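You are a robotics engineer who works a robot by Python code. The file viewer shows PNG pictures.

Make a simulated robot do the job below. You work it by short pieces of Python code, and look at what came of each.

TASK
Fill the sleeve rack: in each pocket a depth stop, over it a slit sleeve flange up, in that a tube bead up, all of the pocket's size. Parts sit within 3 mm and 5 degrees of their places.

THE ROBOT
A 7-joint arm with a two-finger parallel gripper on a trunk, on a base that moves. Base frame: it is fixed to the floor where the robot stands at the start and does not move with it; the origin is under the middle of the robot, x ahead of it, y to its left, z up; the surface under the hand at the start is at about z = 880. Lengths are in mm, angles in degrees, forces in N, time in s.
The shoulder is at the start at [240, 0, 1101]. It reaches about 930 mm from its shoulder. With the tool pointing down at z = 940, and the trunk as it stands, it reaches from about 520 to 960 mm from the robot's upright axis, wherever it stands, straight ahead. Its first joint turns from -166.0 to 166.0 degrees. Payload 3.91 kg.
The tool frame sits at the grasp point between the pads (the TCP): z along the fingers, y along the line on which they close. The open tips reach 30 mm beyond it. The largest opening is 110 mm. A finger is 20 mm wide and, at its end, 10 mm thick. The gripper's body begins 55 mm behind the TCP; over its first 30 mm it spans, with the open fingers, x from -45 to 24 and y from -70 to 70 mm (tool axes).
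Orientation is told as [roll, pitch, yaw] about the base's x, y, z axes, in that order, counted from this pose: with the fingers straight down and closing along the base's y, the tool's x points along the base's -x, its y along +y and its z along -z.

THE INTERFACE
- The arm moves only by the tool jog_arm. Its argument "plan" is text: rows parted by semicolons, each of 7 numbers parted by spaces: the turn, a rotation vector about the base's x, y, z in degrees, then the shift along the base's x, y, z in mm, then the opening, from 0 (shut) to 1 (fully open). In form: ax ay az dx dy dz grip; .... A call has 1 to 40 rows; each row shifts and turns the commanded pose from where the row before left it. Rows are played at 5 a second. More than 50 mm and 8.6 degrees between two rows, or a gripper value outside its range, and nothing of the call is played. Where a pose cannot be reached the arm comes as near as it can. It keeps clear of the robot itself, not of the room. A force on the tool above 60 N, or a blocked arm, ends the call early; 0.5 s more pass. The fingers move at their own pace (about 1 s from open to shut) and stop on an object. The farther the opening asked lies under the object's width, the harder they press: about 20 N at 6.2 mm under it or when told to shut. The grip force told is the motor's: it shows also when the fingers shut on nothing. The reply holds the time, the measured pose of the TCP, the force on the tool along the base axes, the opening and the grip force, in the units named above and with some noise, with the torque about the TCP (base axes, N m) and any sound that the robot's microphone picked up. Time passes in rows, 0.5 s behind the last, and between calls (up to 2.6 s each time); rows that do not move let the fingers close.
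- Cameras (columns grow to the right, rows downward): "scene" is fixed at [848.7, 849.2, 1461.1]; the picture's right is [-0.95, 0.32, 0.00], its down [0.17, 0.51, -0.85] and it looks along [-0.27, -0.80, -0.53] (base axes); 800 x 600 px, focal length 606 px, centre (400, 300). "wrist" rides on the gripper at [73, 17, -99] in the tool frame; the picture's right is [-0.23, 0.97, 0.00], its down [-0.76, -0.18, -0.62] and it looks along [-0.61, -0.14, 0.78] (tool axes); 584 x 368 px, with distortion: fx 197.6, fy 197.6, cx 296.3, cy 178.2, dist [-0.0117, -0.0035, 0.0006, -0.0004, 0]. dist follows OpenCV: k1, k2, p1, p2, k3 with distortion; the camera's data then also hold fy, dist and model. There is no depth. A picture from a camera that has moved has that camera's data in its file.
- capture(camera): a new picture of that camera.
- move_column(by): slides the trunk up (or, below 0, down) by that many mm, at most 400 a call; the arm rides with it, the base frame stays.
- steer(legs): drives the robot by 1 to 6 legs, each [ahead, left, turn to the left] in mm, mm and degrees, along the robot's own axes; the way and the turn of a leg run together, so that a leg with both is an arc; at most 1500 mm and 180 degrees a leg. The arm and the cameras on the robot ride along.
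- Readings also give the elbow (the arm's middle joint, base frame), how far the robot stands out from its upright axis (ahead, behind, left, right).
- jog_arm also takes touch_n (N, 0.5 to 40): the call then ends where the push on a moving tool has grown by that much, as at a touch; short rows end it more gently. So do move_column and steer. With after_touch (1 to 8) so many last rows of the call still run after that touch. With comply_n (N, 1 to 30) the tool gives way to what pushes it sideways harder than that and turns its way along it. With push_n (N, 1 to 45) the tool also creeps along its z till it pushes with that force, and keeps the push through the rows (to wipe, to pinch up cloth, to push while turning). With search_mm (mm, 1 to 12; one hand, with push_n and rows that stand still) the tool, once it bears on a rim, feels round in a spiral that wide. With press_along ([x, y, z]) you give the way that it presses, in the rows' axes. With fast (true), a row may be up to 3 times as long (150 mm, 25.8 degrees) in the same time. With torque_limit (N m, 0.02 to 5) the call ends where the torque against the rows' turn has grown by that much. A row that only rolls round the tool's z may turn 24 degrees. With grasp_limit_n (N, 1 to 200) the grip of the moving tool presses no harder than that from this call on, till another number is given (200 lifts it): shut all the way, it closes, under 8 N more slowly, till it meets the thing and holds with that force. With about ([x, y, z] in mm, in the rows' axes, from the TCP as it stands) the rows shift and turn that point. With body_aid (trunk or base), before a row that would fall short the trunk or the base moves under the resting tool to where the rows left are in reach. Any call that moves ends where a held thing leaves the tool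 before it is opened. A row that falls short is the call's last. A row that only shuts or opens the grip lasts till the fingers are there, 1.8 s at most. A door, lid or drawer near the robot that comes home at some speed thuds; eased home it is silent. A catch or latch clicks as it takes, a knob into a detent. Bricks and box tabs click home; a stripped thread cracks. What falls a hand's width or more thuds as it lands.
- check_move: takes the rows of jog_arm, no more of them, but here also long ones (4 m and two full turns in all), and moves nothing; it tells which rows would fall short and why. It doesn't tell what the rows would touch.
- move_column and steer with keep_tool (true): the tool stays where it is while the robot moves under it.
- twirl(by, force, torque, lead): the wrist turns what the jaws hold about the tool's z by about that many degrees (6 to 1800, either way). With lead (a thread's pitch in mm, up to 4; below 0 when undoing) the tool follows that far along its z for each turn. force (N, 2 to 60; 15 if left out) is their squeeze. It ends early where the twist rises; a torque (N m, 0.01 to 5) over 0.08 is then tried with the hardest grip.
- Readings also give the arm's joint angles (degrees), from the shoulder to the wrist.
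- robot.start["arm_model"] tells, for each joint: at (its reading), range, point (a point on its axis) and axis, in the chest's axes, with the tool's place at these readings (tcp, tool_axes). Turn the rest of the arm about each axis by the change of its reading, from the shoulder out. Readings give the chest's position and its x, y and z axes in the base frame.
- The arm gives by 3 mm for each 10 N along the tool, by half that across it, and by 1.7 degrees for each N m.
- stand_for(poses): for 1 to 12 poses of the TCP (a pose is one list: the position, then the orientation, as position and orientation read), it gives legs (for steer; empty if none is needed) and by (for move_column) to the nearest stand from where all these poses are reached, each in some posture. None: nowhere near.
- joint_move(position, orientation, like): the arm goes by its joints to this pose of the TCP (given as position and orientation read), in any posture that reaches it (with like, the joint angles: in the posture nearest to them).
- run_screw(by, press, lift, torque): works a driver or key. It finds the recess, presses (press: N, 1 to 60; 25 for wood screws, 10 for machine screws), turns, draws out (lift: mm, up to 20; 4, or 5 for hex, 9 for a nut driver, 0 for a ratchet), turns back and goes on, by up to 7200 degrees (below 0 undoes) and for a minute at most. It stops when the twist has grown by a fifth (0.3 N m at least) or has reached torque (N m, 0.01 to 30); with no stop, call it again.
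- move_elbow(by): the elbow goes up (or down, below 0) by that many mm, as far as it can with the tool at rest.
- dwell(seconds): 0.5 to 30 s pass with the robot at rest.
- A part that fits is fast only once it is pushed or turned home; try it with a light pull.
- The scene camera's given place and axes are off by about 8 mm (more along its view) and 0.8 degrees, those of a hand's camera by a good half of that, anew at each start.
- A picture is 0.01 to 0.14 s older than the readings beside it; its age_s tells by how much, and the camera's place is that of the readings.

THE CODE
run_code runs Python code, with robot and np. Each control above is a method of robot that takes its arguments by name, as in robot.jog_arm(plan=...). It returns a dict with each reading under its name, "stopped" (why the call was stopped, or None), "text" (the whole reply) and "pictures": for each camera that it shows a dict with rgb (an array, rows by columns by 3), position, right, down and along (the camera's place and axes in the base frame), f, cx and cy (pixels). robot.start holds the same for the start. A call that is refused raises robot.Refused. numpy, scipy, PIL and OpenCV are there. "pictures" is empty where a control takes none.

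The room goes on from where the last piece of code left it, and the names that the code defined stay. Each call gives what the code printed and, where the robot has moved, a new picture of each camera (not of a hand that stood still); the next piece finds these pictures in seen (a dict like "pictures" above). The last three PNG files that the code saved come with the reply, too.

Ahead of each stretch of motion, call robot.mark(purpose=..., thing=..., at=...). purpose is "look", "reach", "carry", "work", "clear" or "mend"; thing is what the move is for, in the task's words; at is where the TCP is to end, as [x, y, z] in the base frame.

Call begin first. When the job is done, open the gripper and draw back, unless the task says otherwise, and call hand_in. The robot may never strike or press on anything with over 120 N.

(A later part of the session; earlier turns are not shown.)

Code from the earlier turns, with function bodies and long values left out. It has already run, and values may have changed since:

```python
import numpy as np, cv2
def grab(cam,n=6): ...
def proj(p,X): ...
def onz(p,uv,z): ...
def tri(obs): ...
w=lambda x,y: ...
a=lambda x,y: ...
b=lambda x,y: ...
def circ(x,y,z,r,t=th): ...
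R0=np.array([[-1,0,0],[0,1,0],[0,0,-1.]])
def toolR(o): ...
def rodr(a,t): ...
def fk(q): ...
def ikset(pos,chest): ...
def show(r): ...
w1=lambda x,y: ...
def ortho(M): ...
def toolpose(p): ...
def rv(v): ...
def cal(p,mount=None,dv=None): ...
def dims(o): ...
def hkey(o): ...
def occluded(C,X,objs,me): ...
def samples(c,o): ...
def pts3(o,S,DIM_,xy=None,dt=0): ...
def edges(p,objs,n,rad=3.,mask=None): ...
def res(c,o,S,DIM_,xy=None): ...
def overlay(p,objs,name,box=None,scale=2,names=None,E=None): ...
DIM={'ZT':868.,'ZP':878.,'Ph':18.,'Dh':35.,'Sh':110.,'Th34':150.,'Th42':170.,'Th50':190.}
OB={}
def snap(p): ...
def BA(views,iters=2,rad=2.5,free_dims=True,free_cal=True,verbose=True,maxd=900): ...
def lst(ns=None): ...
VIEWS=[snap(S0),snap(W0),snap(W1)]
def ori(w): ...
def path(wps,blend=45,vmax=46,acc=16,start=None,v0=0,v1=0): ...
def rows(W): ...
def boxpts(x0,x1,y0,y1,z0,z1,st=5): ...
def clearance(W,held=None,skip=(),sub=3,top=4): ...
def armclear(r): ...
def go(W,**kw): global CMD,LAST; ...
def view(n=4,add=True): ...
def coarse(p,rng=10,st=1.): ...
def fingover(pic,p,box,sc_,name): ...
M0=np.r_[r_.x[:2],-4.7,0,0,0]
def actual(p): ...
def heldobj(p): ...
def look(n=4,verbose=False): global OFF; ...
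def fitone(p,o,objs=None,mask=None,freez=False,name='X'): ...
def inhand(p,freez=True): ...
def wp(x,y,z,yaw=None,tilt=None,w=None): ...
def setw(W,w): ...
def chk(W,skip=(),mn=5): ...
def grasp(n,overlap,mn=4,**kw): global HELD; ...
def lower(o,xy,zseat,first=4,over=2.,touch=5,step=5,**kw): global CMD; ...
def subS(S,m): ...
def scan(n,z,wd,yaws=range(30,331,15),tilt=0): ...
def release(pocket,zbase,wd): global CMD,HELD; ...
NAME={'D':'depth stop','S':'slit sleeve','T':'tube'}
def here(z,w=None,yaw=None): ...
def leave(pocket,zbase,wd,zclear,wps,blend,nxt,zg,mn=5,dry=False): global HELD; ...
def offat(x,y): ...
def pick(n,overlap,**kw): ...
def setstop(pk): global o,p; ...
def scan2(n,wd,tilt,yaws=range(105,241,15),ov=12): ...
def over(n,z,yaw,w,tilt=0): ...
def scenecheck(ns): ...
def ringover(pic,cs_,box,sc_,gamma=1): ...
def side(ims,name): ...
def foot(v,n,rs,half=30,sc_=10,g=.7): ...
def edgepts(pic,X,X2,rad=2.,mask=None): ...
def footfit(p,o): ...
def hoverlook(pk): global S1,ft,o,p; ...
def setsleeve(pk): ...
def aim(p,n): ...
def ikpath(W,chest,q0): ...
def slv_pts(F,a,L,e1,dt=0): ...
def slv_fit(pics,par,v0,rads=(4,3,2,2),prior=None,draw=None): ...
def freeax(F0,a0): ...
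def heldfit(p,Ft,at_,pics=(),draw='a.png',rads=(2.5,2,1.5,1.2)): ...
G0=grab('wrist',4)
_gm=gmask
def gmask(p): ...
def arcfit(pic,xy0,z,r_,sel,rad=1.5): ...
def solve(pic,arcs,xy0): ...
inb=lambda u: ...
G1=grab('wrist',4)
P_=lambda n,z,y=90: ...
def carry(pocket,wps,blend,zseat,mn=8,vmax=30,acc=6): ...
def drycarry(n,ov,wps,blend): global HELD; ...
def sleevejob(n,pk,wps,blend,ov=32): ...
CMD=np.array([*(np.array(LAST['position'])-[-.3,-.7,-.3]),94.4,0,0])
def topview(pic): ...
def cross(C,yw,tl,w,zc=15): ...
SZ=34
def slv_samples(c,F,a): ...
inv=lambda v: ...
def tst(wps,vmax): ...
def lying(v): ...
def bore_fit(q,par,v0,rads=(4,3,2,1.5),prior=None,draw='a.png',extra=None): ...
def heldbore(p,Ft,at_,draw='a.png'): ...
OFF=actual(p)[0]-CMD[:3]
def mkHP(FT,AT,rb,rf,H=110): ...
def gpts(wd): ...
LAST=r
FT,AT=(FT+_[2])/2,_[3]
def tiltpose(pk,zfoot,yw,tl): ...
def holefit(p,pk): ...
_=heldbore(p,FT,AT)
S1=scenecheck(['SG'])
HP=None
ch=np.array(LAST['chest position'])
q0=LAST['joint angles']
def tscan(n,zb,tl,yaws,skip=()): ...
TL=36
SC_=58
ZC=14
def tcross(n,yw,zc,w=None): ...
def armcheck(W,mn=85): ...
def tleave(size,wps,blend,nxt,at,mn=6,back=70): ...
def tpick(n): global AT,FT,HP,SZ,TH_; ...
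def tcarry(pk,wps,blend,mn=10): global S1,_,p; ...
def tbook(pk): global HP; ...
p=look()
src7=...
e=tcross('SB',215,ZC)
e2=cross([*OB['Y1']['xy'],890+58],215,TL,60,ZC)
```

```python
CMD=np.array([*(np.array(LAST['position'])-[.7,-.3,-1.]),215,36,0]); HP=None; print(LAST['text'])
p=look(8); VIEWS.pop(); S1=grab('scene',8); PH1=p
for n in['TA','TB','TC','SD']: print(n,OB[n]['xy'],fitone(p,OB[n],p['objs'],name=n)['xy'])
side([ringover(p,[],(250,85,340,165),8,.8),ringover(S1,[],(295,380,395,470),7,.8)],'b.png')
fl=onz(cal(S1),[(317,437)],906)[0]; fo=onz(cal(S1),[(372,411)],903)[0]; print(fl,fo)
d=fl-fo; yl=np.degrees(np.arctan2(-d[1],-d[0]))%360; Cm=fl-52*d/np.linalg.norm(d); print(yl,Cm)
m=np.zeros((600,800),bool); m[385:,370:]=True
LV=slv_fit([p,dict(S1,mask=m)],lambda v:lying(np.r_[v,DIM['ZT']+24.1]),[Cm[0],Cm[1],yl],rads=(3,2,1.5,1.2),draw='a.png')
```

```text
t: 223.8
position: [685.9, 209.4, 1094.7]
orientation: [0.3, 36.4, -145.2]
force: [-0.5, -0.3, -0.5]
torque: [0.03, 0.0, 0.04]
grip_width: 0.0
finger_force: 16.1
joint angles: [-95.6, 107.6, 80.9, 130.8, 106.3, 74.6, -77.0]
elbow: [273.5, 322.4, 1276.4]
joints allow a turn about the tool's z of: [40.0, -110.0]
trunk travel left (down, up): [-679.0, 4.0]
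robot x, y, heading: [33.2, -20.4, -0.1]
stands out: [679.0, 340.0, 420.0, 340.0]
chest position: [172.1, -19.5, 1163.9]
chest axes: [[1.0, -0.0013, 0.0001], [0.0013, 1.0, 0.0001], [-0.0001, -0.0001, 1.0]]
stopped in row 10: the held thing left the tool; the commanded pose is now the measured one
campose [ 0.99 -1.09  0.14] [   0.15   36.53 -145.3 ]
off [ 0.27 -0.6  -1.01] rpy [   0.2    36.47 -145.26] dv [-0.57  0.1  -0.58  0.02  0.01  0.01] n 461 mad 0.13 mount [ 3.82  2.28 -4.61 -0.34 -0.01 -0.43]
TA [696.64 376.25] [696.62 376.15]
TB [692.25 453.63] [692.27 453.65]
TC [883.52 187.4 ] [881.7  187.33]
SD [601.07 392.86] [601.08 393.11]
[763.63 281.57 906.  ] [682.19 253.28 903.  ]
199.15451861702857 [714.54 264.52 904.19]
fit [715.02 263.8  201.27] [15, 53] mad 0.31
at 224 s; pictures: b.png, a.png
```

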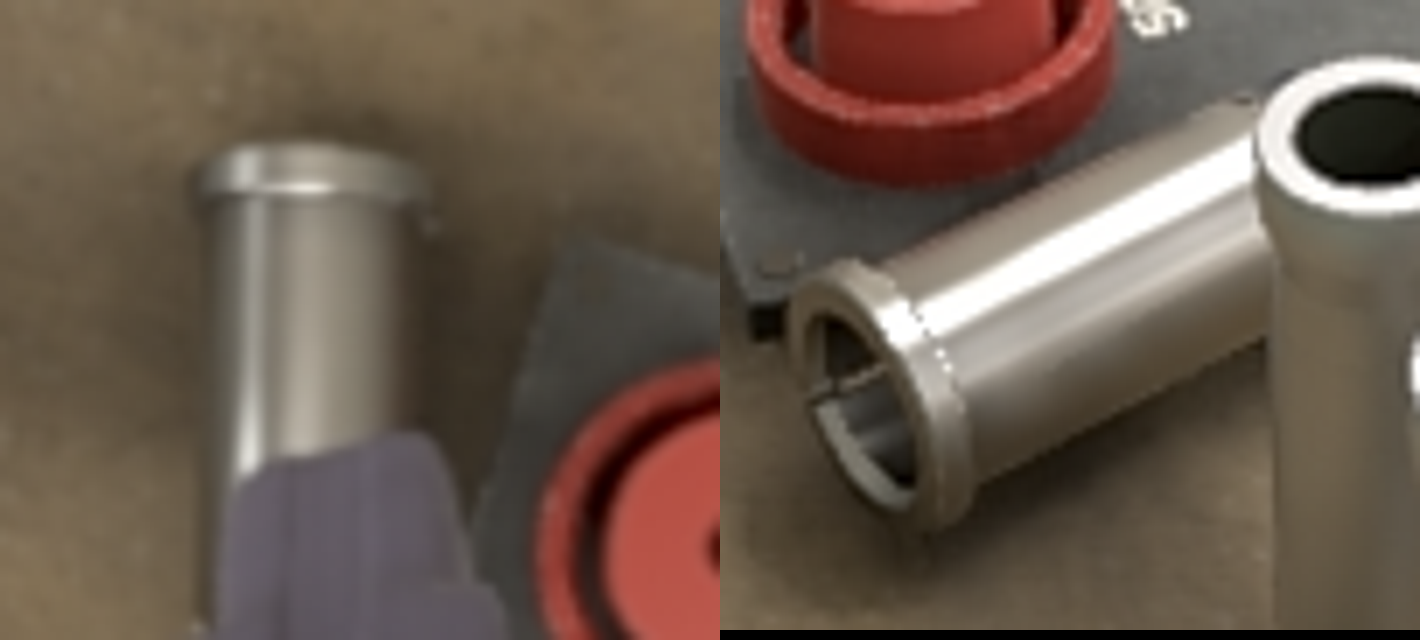

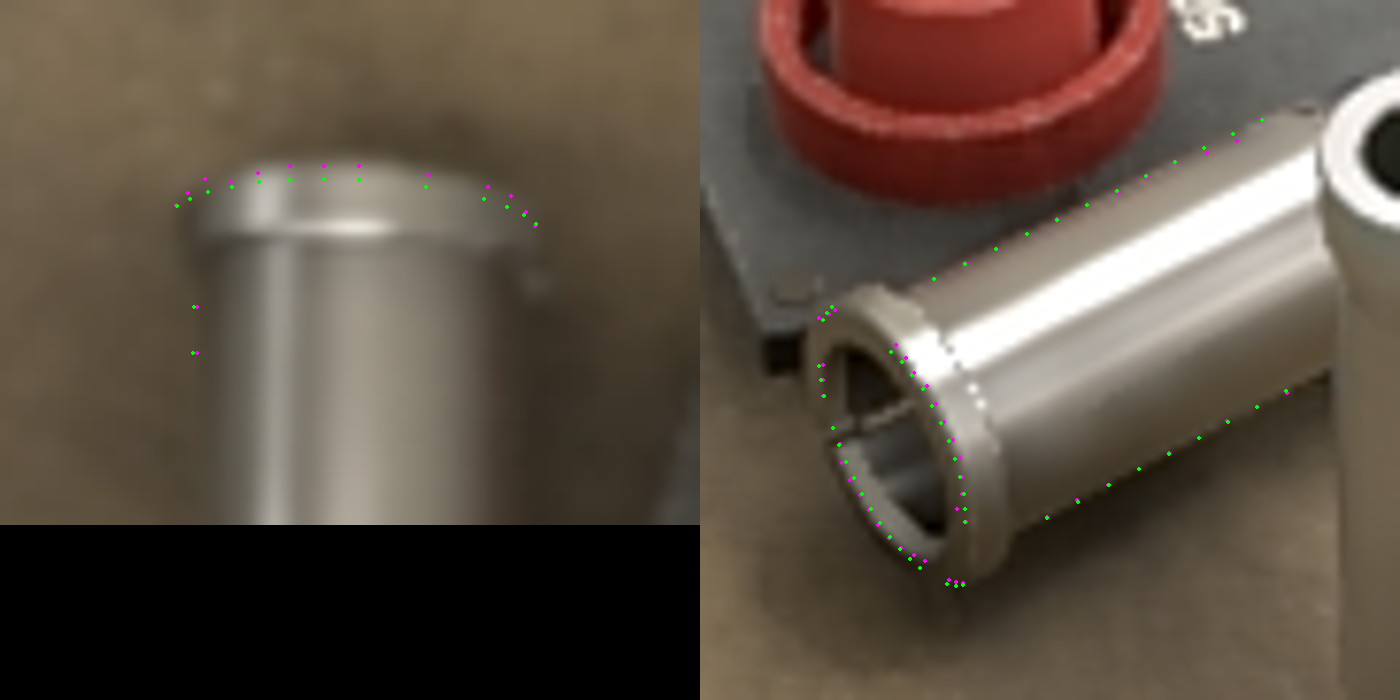

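```python
Cm=np.array([716.5,264.5,904.]); yl=201.3; ch=np.array(LAST['chest position'])
print('plate edge',onz(cal(S1),[(298.5,421),(436,384)],DIM['ZP']),onz(cal(PH1),[(250+567/8,85+238/8),(250+475/8,85+520/8)],DIM['ZP']))
for TH in(30,35,40):
    W=path([cross(Cm,yl,-TH,62,130),cross(Cm,yl,-TH,62,20)],blend=30); Q=ikpath(W,ch,LAST['joint angles'])
    print(TH,clearance(W,top=2),robot.check_move(plan=rows(W))['text'][:80],Q[-1].round(0),armclear({'joint angles':Q[-1,:7],'chest position':ch}))
    for y2 in(205,220,235):
        W2=path([cross([730,270,1000],yl,10,44,20),cross([715,220,1085],y2,88-TH,44,20),cross([*OB['Y1']['xy'],1085],y2,88-TH,44,20),cross([*OB['Y1']['xy'],948],y2,88-TH,64,20)],start=W[-1]); Q2=ikpath(W2,ch,Q[-1,:7])
        print('   ',y2,clearance(W2,skip=('y1','Y1'),top=2),robot.check_move(plan=rows(np.vstack([W[::3],W2])))['text'][:80],Q2[-1].round(0),min(armclear({'joint angles':q[:7],'chest position':ch}) for q in Q2[5:]))
```

```text
plate edge [[779.13 229.31 891.85]
 [573.52 214.63 891.85]] [[777.74 232.66 891.85]
 [717.38 226.86 891.85]]
30 [('R3/fing', 9.0, 13.0), ('r2/fing', 19.6, 13.0)] every row is in reach [ -63.   89.   99.   66.   75.  109.  -25.    0.  464.  287. 1153.] (105, 'TA')
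    205 [('R3/fing', 9.0, 0.0), ('r2/fing', 19.6, 0.0)] would fall short: row 19, 20, 21, 22, 23, 24, 25, 26, 27, 28 (row 19: joint 4 at [ -32.   99.  114.  145.  143.  114. -137.    0.  592.  145. 1204.] (157, 'SG')
    220 [('R3/fing', 9.0, 0.0), ('r2/fing', 19.6, 0.0)] every row is in reach [ -22.  105.  116.  137.  123.  114. -155.    0.  609.   85. 1245.] (154, 'TD')
    235 [('R3/fing', 9.0, 0.0), ('r2/fing', 19.6, 0.0)] every row is in reach [ -16.  109.  118.  129.  107.  113. -165.    0.  613.   48. 1263.] (104, 'TD')
35 [('R3/fing', 9.0, 14.0), ('r2/fing', 20.6, 14.0)] every row is in reach [ -58.   95.  113.   60.   62.  106.  -20.    0.  490.  269. 1182.] (111, 'TA')
    205 [('R3/fing', 9.0, 0.0), ('r2/fing', 20.6, 0.0)] would fall short: row 20, 21, 22, 23, 24, 25, 26, 27, 28 (row 20: joint 4 at its [ -37.   95.  109.  145.  141.  112. -132.    0.  581.  168. 1186.] (155, 'SG')
    220 [('R3/fing', 9.0, 0.0), ('r2/fing', 20.6, 0.0)] every row is in reach [ -24.  110.  115.  138.  119.  107. -154.    0.  599.   92. 1271.] (153, 'TD')
    235 [('R3/fing', 9.0, 0.0), ('r2/fing', 20.6, 0.0)] every row is in reach [ -20.  109.  115.  129.  106.  110. -162.    0.  607.   67. 1269.] (106, 'TD')
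40 [('R3/fing', 8.9, 15.0), ('r2/fing', 21.6, 15.0)] would fall short: row 11 (row 11: joint 6 at its end (1 is at the shoulder); sho [ -45.  105.  147.   53.   33.  100.   -6.    0.  539.  216. 1228.] (125, 'TC')
    205 [('R3/fing', 8.9, 0.0), ('r2/fing', 21.6, 0.0)] would fall short: row 22, 23, 24 (row 22: joint 4 at its end (1 is at the should [ -33.  112.  113.  145.  128.   95. -141.    0.  573.  137. 1289.] (179, 'TA')
    220 [('R3/fing', 8.9, 0.0), ('r2/fing', 21.6, 0.0)] every row is in reach [ -27.  112.  113.  138.  116.  101. -151.    0.  590.  105. 1284.] (154, 'TD')
    235 [('R3/fing', 8.9, 0.0), ('r2/fing', 21.6, 0.0)] every row is in reach [ -23.  111.  113.  130.  105.  105. -160.    0.  600.   82. 1278.] (111, 'TD')
at 224 s; pictures: scene, wrist
```

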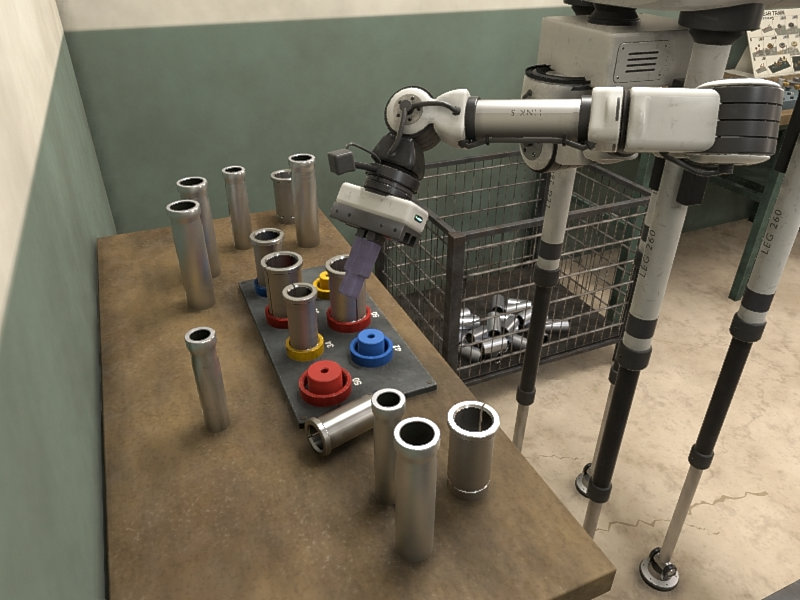

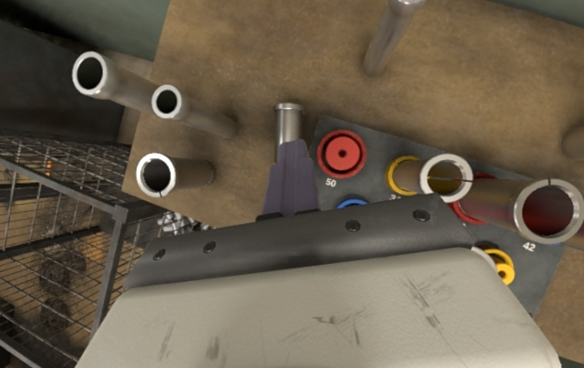

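```python
TH=34; f=np.array([.5,-.6,-.8])
robot.mark(purpose='mend',thing='fallen slit sleeve 34',at=[float(v) for v in cross(Cm,yl,-TH,0,17)[:3]])
W=path([cross(Cm-f,yl,-TH,62,130),cross(Cm-f,yl,-TH,62,66)],blend=30,acc=12); chk(W); armcheck(W); r=go(W); assert not r['stopped']
p=look(8); VIEWS.pop(); S1=grab('scene',6); overlay(p,p['objs'],'b.png',(130,0,470,230),4)
LV=slv_fit([p],lambda v:lying(np.r_[v,DIM['ZT']+24.1]),[Cm[0],Cm[1],yl],rads=(3,2,1.5,1.2),draw='a.png')
```

```text
14 rows [('R3/fing', 35.0, 14.0), ('r2/fing', 35.0, 14.0), ('TA/body', 39.9, 14.0), ('TA/fing', 44.6, 14.0)] every row is in reach
arm (145, 'TA') [ -54.   99.  115.   52.   58.  109.  -16.    0.  510.  250. 1203.]
t 227.3 cmd [750.39 278.51 959.52 201.3  -34.  ] err [ 0.71  1.09 -1.22] [0.4, -33.5, -158.9] F [-0.1, -0.1, 0.8] T [-0.02, 0.0, -0.01] w 60.7 0.1 | elbow [507.2, 256.0, 1199.4] chest z 1164.0 arm (143, 'TA')  {"joints allow a turn about the tool's z of": [190.0, -160.0]}
campose [ 0.73 -1.26 -1.02] [   0.41  -33.52 -158.99]
off [ 0.53 -0.31 -1.43] rpy [   0.48  -33.47 -159.  ] dv [-0.19 -0.23 -0.31 -0.05 -0.06 -0.02] n 266 mad 0.37 mount [ 3.85  2.35 -4.61 -0.35 -0.01 -0.44]
fit [717.61 263.28 201.39] [64] mad 0.31
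at 227 s; pictures: scene, wrist, b.png, a.png
```

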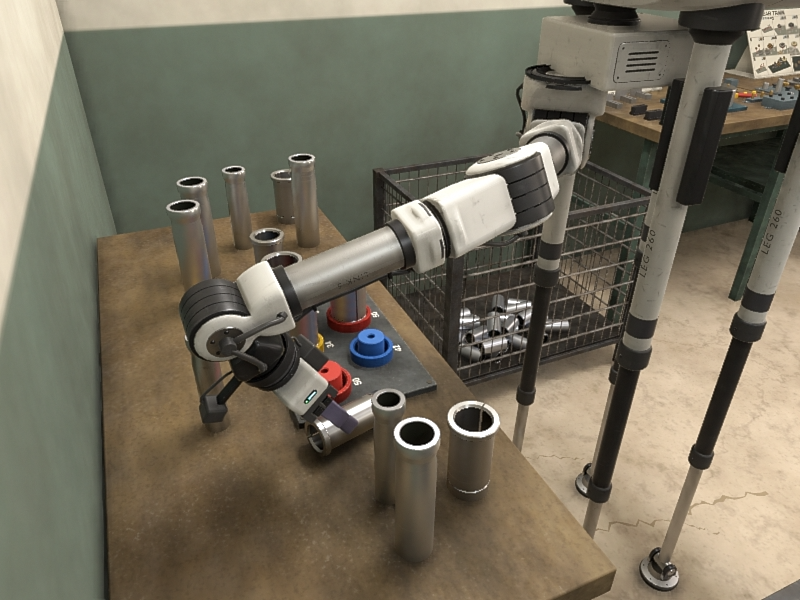

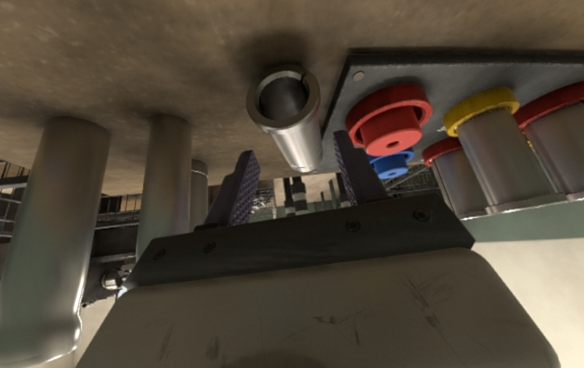

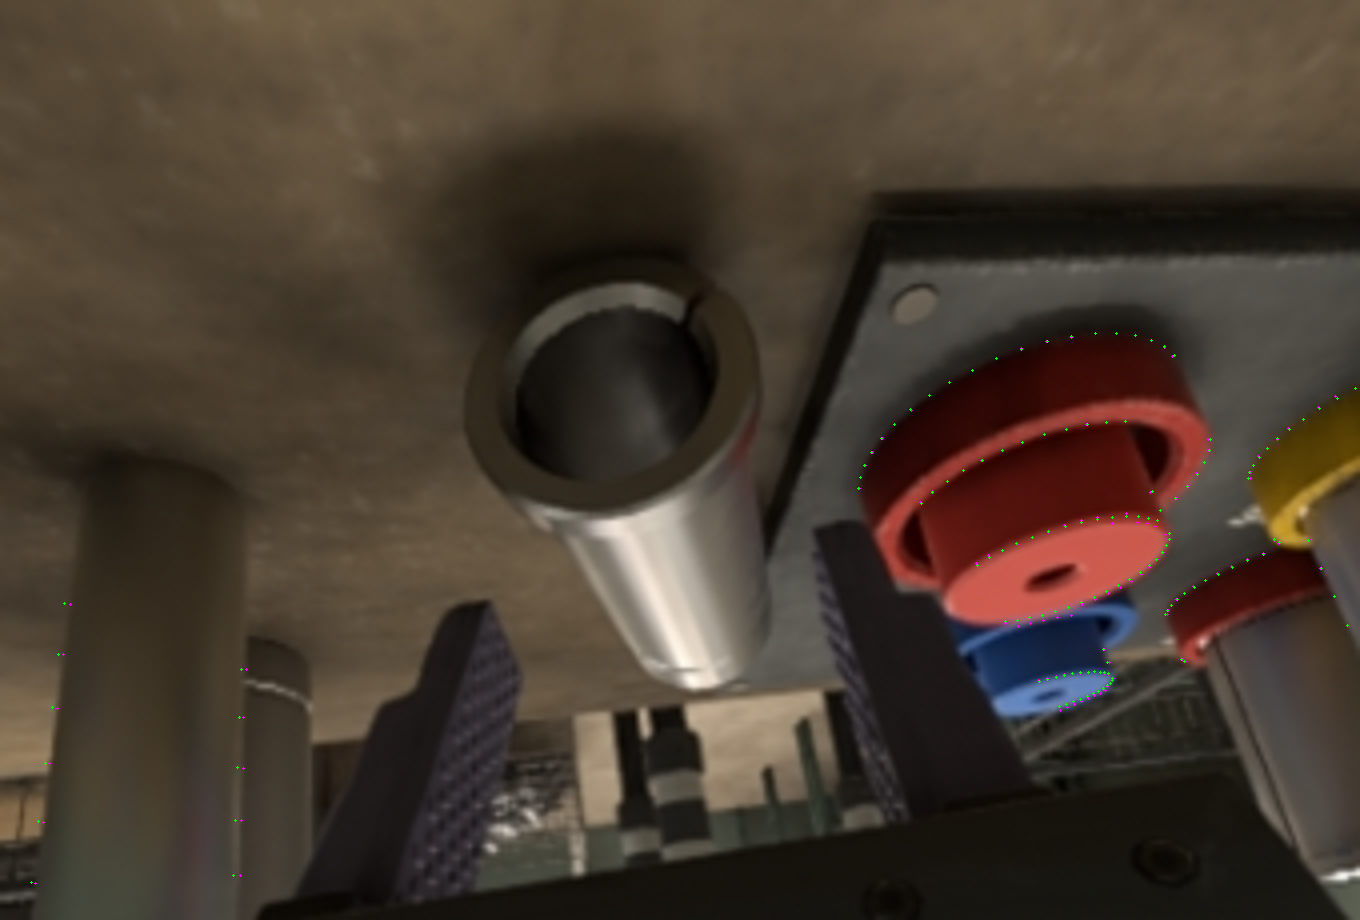

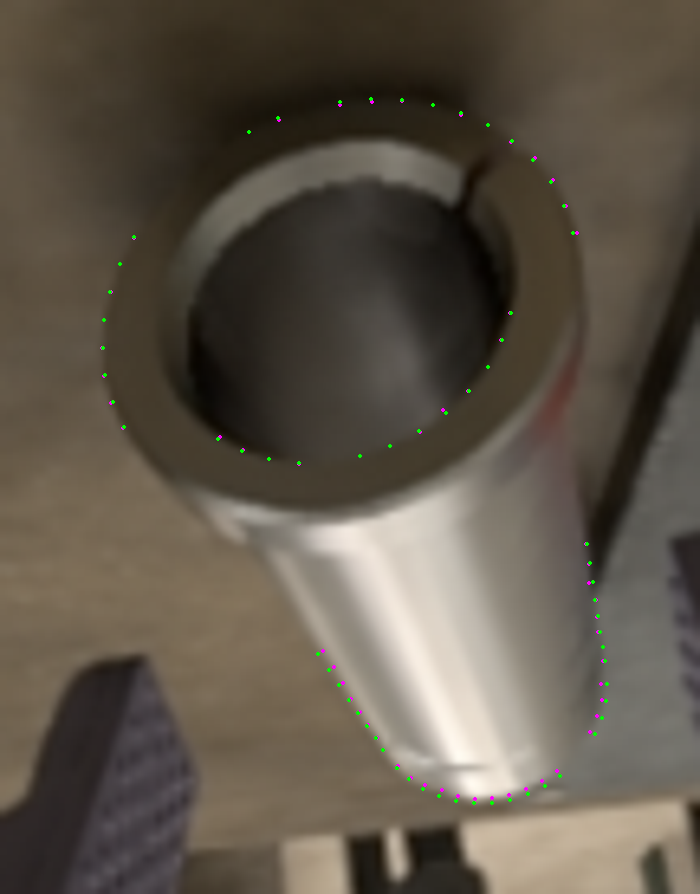

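```python
F,aa=lying(np.r_[LV,DIM['ZT']+24.1]); E=onz(cal(p),[(130+886/4,259/4),(130+770/4,560/4)],DIM['ZP']); print(E)
nrm=np.array([aa[1],-aa[0],0]); Cg=F+62*aa; gap=np.linalg.solve(np.c_[nrm[:2],-(E[1]-E[0])[:2]],(E[0]-Cg)[:2])[0]; print('gap',gap); assert gap>36.5
e=cross(Cg-.6*nrm,yl,-TH,52,20); T=np.array(e[:3])
W=path([wp(*cross(Cg-.6*nrm,yl,-TH,52,42)[:3],yaw=CMD[3]+.3,w=51),wp(*T,yaw=CMD[3]+.3,w=51)],blend=2,vmax=12,acc=5); chk(W)
r=go(setw(W,0)); assert not r['stopped'] and 41<r['grip_width']<46
Rt=toolR(r['orientation']); FT=Rt.T@(F-T); FT[1]=0; AT=Rt.T@aa; AT[1]=0; HP=mkHP(FT,AT,22.5,26); print(FT,AT); tl=np.degrees(np.arctan2(AT[0],-AT[2])); print(tl)
f=OFF.copy()
W=path([cross(Cg+[12,10,26]-f,yl,-28,0,20),cross([785,290,962],yl+4,15,0,20),cross([795,285,975],208,tl,0,20),cross([795,275,1085],218,tl,0,20)],blend=[12,30,25],vmax=30,acc=6); chk(W,mn=4); armcheck(W)
print('lowest',[round(float((w_[:3]+HP@(ori(w_).as_matrix()@R0).T)[:,2].min()-DIM['ZT'])) for w_ in W])
```

```text
[[780.64 233.97 891.82]
 [681.72 223.99 891.82]]
gap 38.277856354664365
6 rows [('R3/fing', 14.7, 6.0), ('r2/fing', 27.6, 6.0), ('TA/body', 35.7, 6.0), ('TA/fing', 44.6, 0.0)] every row is in reach
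t 229.9 cmd [731.94 270.03 922.18 201.6  -34.  ] err [ 1.56 -0.03 -1.78] [0.0, -33.5, -158.4] F [0.5, 0.3, -0.2] T [0.06, -0.06, -0.01] w 44.2 20.0 | elbow [493.0, 267.9, 1186.0] chest z 1163.9 arm (114, 'TA')  {"joints allow a turn about the tool's z of": [190.0, -160.0]}
[-50.61   0.    56.06] [ 0.81  0.   -0.58]
54.438228103353914
25 rows [('R3/fing', 18.2, 0.0), ('R3/held', 26.7, 0.0), ('r2/fing', 30.6, 0.0), ('TA/body', 32.7, 4.0)] every row is in reach
arm (114, 'TA') [ -86.  109.   93.  120.  131.   66.  -88.    0.  331.  318. 1280.]
lowest [1, 4, 9, 18, 20, 18, 17, 16, 16, 16, 17, 18, 19, 19, 20, 21, 23, 25, 28, 37, 67, 94, 115, 130, 139, 143]
at 230 s; pictures: scene, wrist
```

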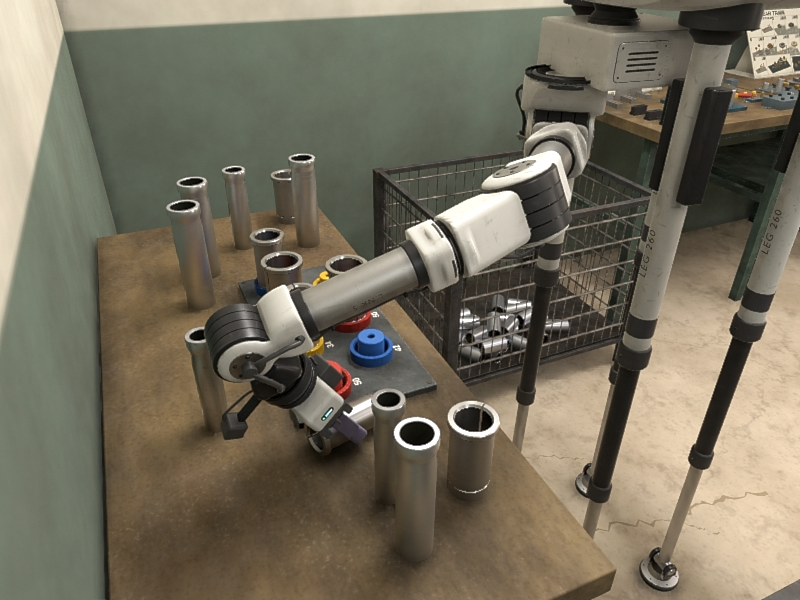

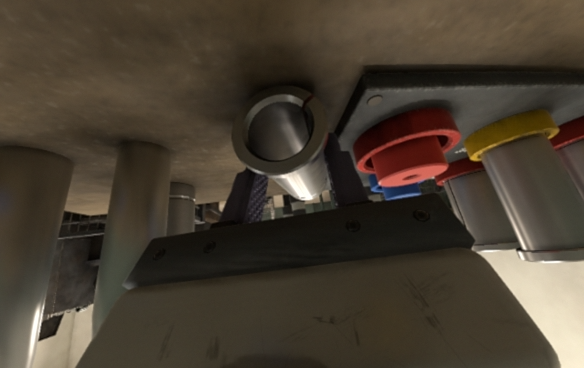

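```python
r=go(W); assert not r['stopped'] and r['grip_width']>41 and r['force'][2]<-3
p=look(6); VIEWS.pop(); _=heldbore(p,FT,AT)
```

```text
t 232.0 cmd [ 782.18  264.98 1096.63  218.     54.44] err [ -28.28   14.72 -136.93] [0.6, -16.8, -157.8] F [-1.1, 0.1, 1.3] T [-0.05, -0.03, 0.0] w 0.0 14.2 | elbow [453.8, 288.0, 1226.3] chest z 1163.9 arm (156, 'TA') STOP stopped in row 6: the held thing left the tool; the commanded pose is now the measured one {"joints allow a turn about the tool's z of": [200.0, -160.0], 'stopped in row 6': 'the held thing left the tool; the commanded pose is now the measured one'}
Traceback (most recent call last):
  File "code87", line 1, in <module>
    r=go(W); assert not r['stopped'] and r['grip_width']>41 and r['force'][2]<-3
                    ^^^^^^^^^^^^^^^^^^^^^^^^^^^^^^^^^^^^^^^^^^^^^^^^^^^^^^^^^^^^
AssertionError
at 232 s; pictures: scene, wrist
```

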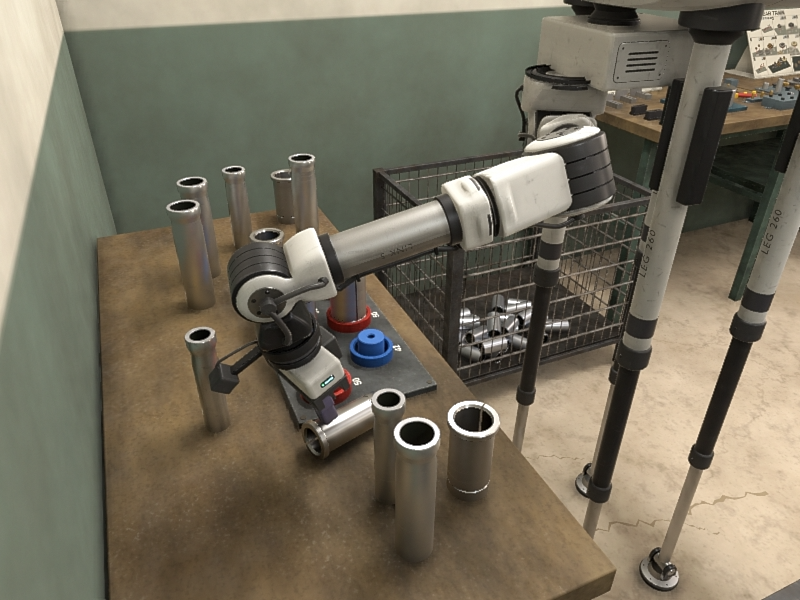

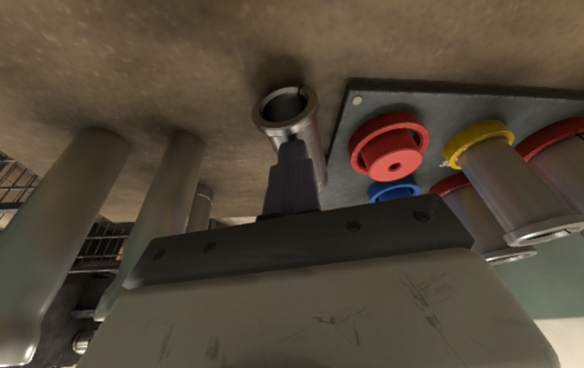

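```python
CMD=np.array([*(np.array(LAST['position'])-[.8,-.3,-1.4]),202.3,-17.2,0]); HP=None; print(LAST['text'])
p=look(8); VIEWS.pop(); S1=grab('scene',8); t,Rt=actual(p); print('expected flange in last grip picture',proj(cal(p),t+np.array([FT+109.6*AT,FT])@Rt.T))
m=np.zeros((600,800),bool); m[385:,370:]=True; m[:428,300:345]=True
LV0=LV.copy(); LV=slv_fit([p],lambda v:lying(np.r_[v,DIM['ZT']+24.1]),LV0+[4,2,1],rads=(5,4,3,2,1.5,1.2),draw='b.png')
LV=slv_fit([p,dict(S1,mask=m)],lambda v:lying(np.r_[v,DIM['ZT']+24.1]),LV,rads=(2,1.5,1.2),draw='a.png')
```

```text
t: 232.0
position: [753.9, 279.7, 959.7]
orientation: [0.6, -16.8, -157.8]
force: [-1.1, 0.1, 1.3]
torque: [-0.05, -0.03, 0.0]
grip_width: 0.0
finger_force: 14.2
joint angles: [-64.9, 102.0, 108.5, 71.6, 64.9, 91.8, -24.2]
elbow: [453.8, 288.0, 1226.3]
joints allow a turn about the tool's z of: [200.0, -160.0]
trunk travel left (down, up): [-679.0, 4.0]
robot x, y, heading: [33.2, -20.4, -0.1]
stands out: [846.0, 340.0, 392.0, 340.0]
chest position: [172.0, -19.5, 1163.9]
chest axes: [[1.0, -0.0014, 0.0002], [0.0014, 1.0, 0.0001], [-0.0002, -0.0001, 1.0]]
stopped in row 6: the held thing left the tool; the commanded pose is now the measured one
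campose [ 0.45 -0.57 -1.73] [   0.67  -16.58 -157.92]
off [ 0.49 -0.13 -2.39] rpy [   0.65  -16.67 -157.91] dv [-0.14  0.31 -0.82 -0.01 -0.02 -0.04] n 260 mad 0.25 mount [ 3.91  2.34 -4.61 -0.34 -0.   -0.44]
expected flange in last grip picture [[276.15 126.52]
 [306.04 180.19]]
fit [722.87 266.13 203.27] [45] mad 0.18
fit [722.8  266.34 203.17] [46, 49] mad 0.21
at 232 s; pictures: b.png, a.png
```

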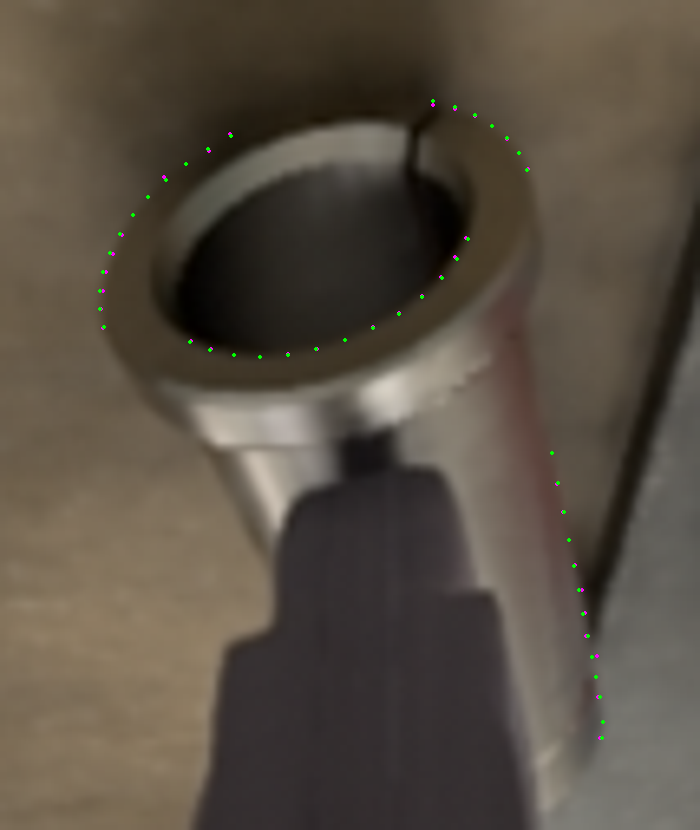

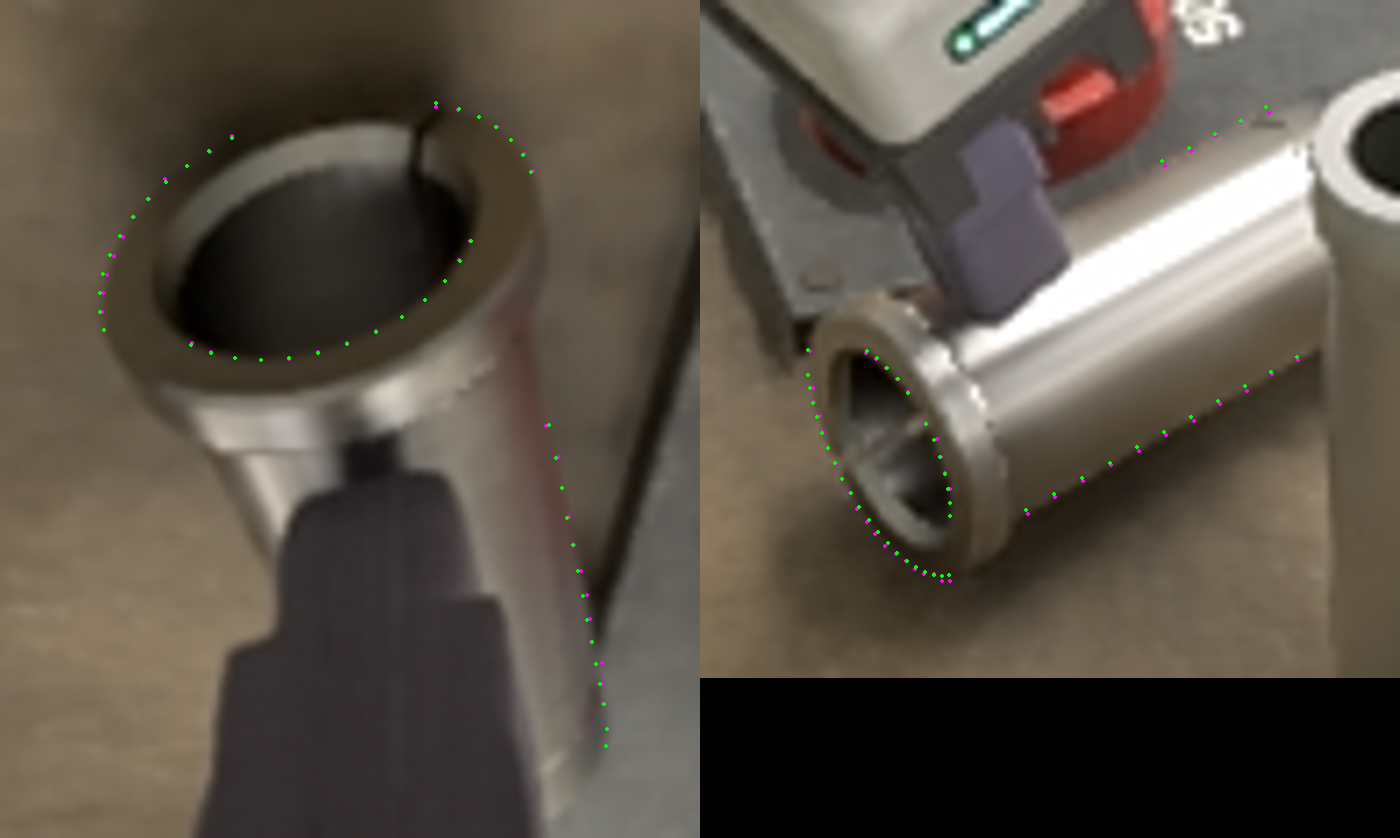

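```python
yl=LV[2]; F,aa=lying(np.r_[LV,DIM['ZT']+24.1]); nrm=np.array([aa[1],-aa[0],0]); Cg=F+61*aa; gap=np.linalg.solve(np.c_[nrm[:2],-(E[1]-E[0])[:2]],(E[0]-Cg)[:2])[0]; print('gap',gap); assert gap>39.5
OFF=np.array([1.,-.1,-1.8]); e=cross(Cg-.5*nrm,yl,-33.5,51,14.5); T=np.array(e[:3]); s0=CMD.copy(); s0[5]=51
W=path([wp(*cross(Cg-.5*nrm,yl,-33.5,52,62)[:3],yaw=yl+.1,tilt=-34,w=51),wp(*T,yaw=yl+.1,tilt=-34,w=51)],blend=6,vmax=16,acc=6,start=s0); chk(W)
r=go(setw(W,0)); assert not r['stopped'] and 41<r['grip_width']<46
Rt=toolR(r['orientation']); FT=Rt.T@(F-T); FT[1]=0; AT=Rt.T@aa; AT[1]=0; HP=mkHP(FT,AT,22.5,26); tl=np.degrees(np.arctan2(AT[0],-AT[2])); print(FT,AT,tl)
def weigh(h=6,box=(210,60,370,220)):
    global G0,G1
    G0=grab('wrist',3); e=np.array(here(CMD[2]+h)); m=(CMD+e)/2
    r=go(np.array([CMD,m,e,e,e])); G1=grab('wrist',3)
    side([ringover(dict(G0,dv=np.zeros(6)),[],box,4.4,.8),ringover(dict(G1,dv=np.zeros(6)),[],box,4.4,.8)],'w.png'); return r
r=weigh()
```

```text
gap 41.11421712928309
12 rows [('R3/fing', 15.8, 12.0), ('r2/fing', 29.0, 12.0), ('TA/body', 34.1, 12.0), ('TA/fing', 49.6, 12.0)] every row is in reach
t 235.8 cmd [732.64 271.62 918.09 203.27 -34.  ] err [-0.54  0.28 -4.99] [0.5, -33.4, -157.2] F [-0.4, -0.4, 0.9] T [0.0, 0.04, -0.05] w 43.9 19.9 | elbow [491.2, 267.5, 1179.0] chest z 1163.9 arm (106, 'TA')  {"joints allow a turn about the tool's z of": [190.0, -160.0]}
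[-49.71   0.    49.89] [ 0.81  0.   -0.58] 54.53663278246477
t 236.7 cmd [732.64 271.62 924.09 203.27 -34.  ] err [ 0.66  0.18 -4.69] [0.6, -33.2, -157.1] F [1.0, 0.7, -5.6] T [0.07, -0.06, -0.01] w 43.9 20.4 | elbow [487.1, 267.8, 1182.2] chest z 1163.8 arm (110, 'TA')  {'mean force': [-0.08, 0.29, -4.95], "joints allow a turn about the tool's z of": [190.0, -160.0]}
at 237 s; pictures: scene, wrist, w.png
```

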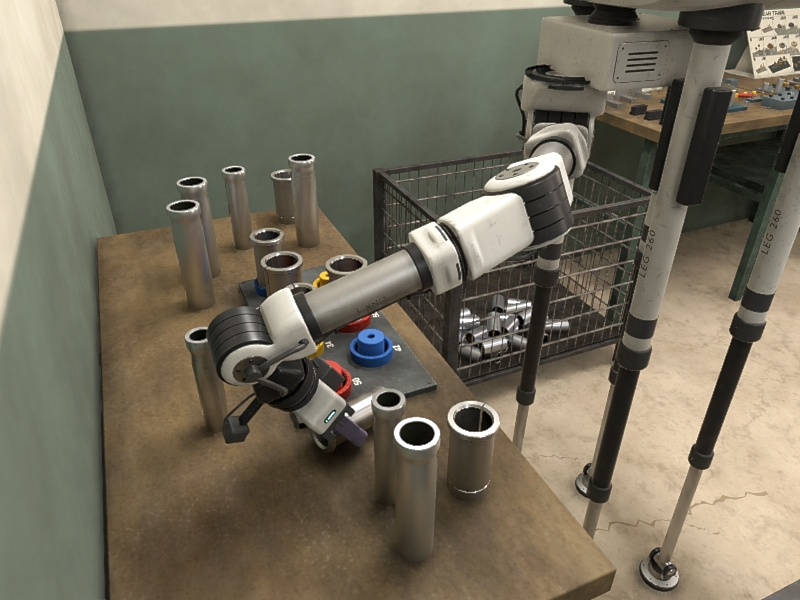

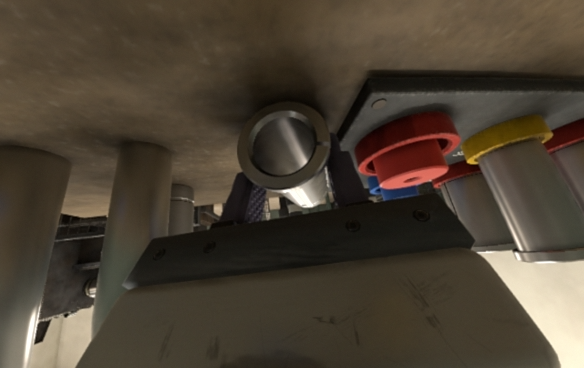

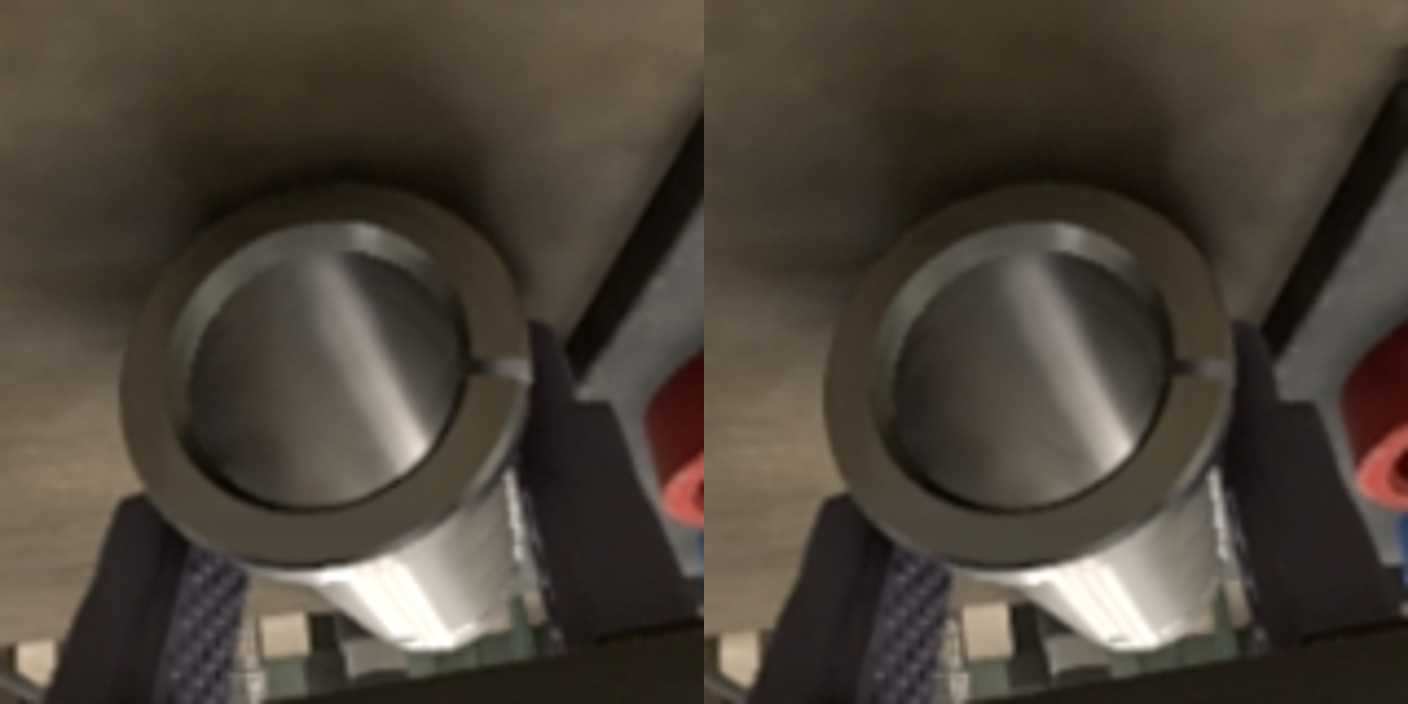

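```python
CMD[2]-=3.3; CMD[4]+=.5; CMD[3]-=.2
f=np.array([.5,0,-1.4]); Cn=Cg+[0,0,4]
W=path([cross(Cn+[12,10,22]-f,yl,-28,0,12),cross([785,290,962],yl+3,15,0,12),cross([795,285,975],208,tl,0,12),cross([795,275,1085],218,tl,0,12)],blend=[12,30,25],vmax=30,acc=6); chk(W,mn=4); armcheck(W)
r=go(W); assert not r['stopped'] and r['grip_width']>41 and r['force'][2]<-3
p=look(6); VIEWS.pop(); _=heldbore(p,FT+[-1.5,0,-2.5],AT)
```

```text
25 rows [('R3/fing', 19.3, 0.0), ('R3/held', 26.9, 0.0), ('TA/body', 31.6, 3.0), ('r2/fing', 32.4, 0.0)] every row is in reach
arm (111, 'TA') [ -86.  108.   94.  119.  131.   66.  -88.    0.  334.  319. 1276.]
t 242.2 cmd [ 787.3   268.98 1091.96  218.     54.54] err [ 0.8   0.32 -0.56] [0.7, 54.7, -141.9] F [0.5, 0.6, -5.4] T [-0.04, 0.03, 0.0] w 43.9 19.4 | elbow [334.9, 324.0, 1272.0] chest z 1165.4 arm (234, 'SC')  {"joints allow a turn about the tool's z of": [20.0, -130.0]}
campose [ 1.4  -0.51 -0.11] [   0.65   54.8  -141.81]
off [ 0.57 -0.31 -0.09] rpy [   0.7    54.74 -141.75] dv [-0.53 -0.22  0.25 -0.02 -0.    0.08] n 210 mad 0.12 mount [ 3.87  2.31 -4.61 -0.34 -0.   -0.43]
fit [ 0.55 -0.36 -1.33  0.67  1.63] 43 9 mad 0.30
foot [ 797.37  274.54 1021.41] axis [-0.032, -0.0147, 0.9994] | in tool [-51.14   0.66  49.75] [0.7963, -0.0009, -0.6049]
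at 242 s; pictures: scene, wrist, a.png
```

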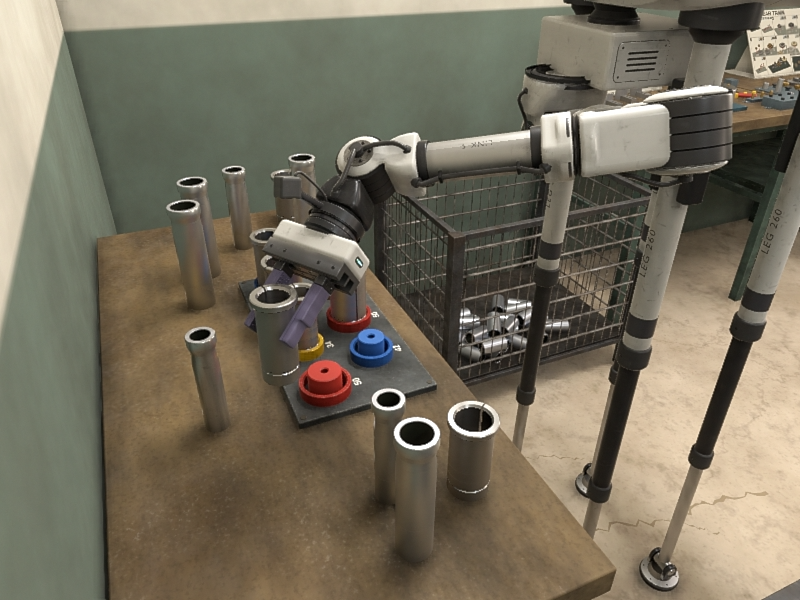

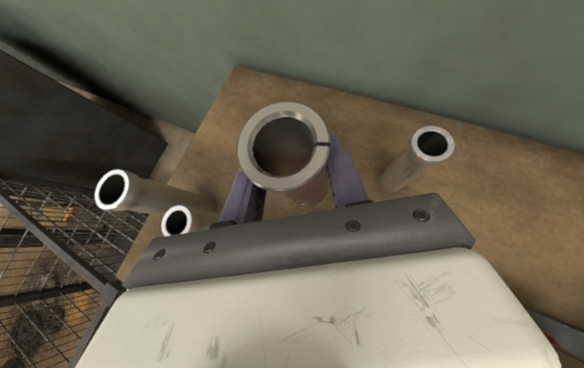

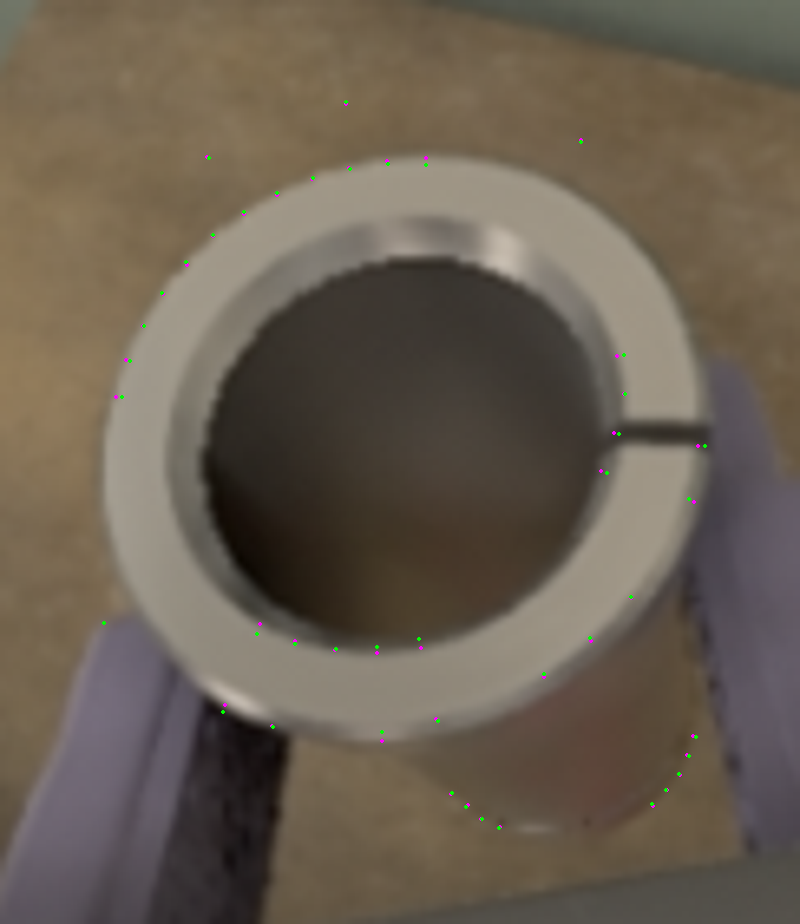

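```python
S1=grab('scene',6); t,Rt=actual(p)
top,_r=tri([(cal(p),(283.5,147.5)),(cal(S1),(273.5,295.5))]); print(top,_r,Rt.T@(top-t))
F0=Rt.T@(top-t)-109.6*AT; _=heldbore(p,F0,AT,draw='b.png')
m=np.zeros((600,800),bool); m[305:350,280:]=True; m[310:335,:262]=True
p['mask0']=_gm(p); __=heldfit(p,_[2],_[3],pics=[dict(S1,mask=m)])
```

```text
[ 794.96  273.19 1118.72] [array([ 0.6, -0.8]), array([0.5, 0. ])] [26.75  0.94 -8.65]
fit [1.46 2.5  1.47 0.25 0.84] 89 11 mad 0.24
foot [ 797.85  275.9  1010.6 ] axis [-0.0186, -0.0068, 0.9998] | in tool [-59.26  -0.2   56.97] [0.8056, 0.0011, -0.5925]
fit [-0.29 -0.15  0.63 -0.29  0.23] [32, 68] mad 0.18
foot [ 797.43  276.1  1011.23] axis [-0.0164, -0.0128, 0.9998] | in tool [-58.86  -0.6   56.43] [0.8044, 0.0072, -0.5941]
at 242 s; pictures: b.png, a.png
```

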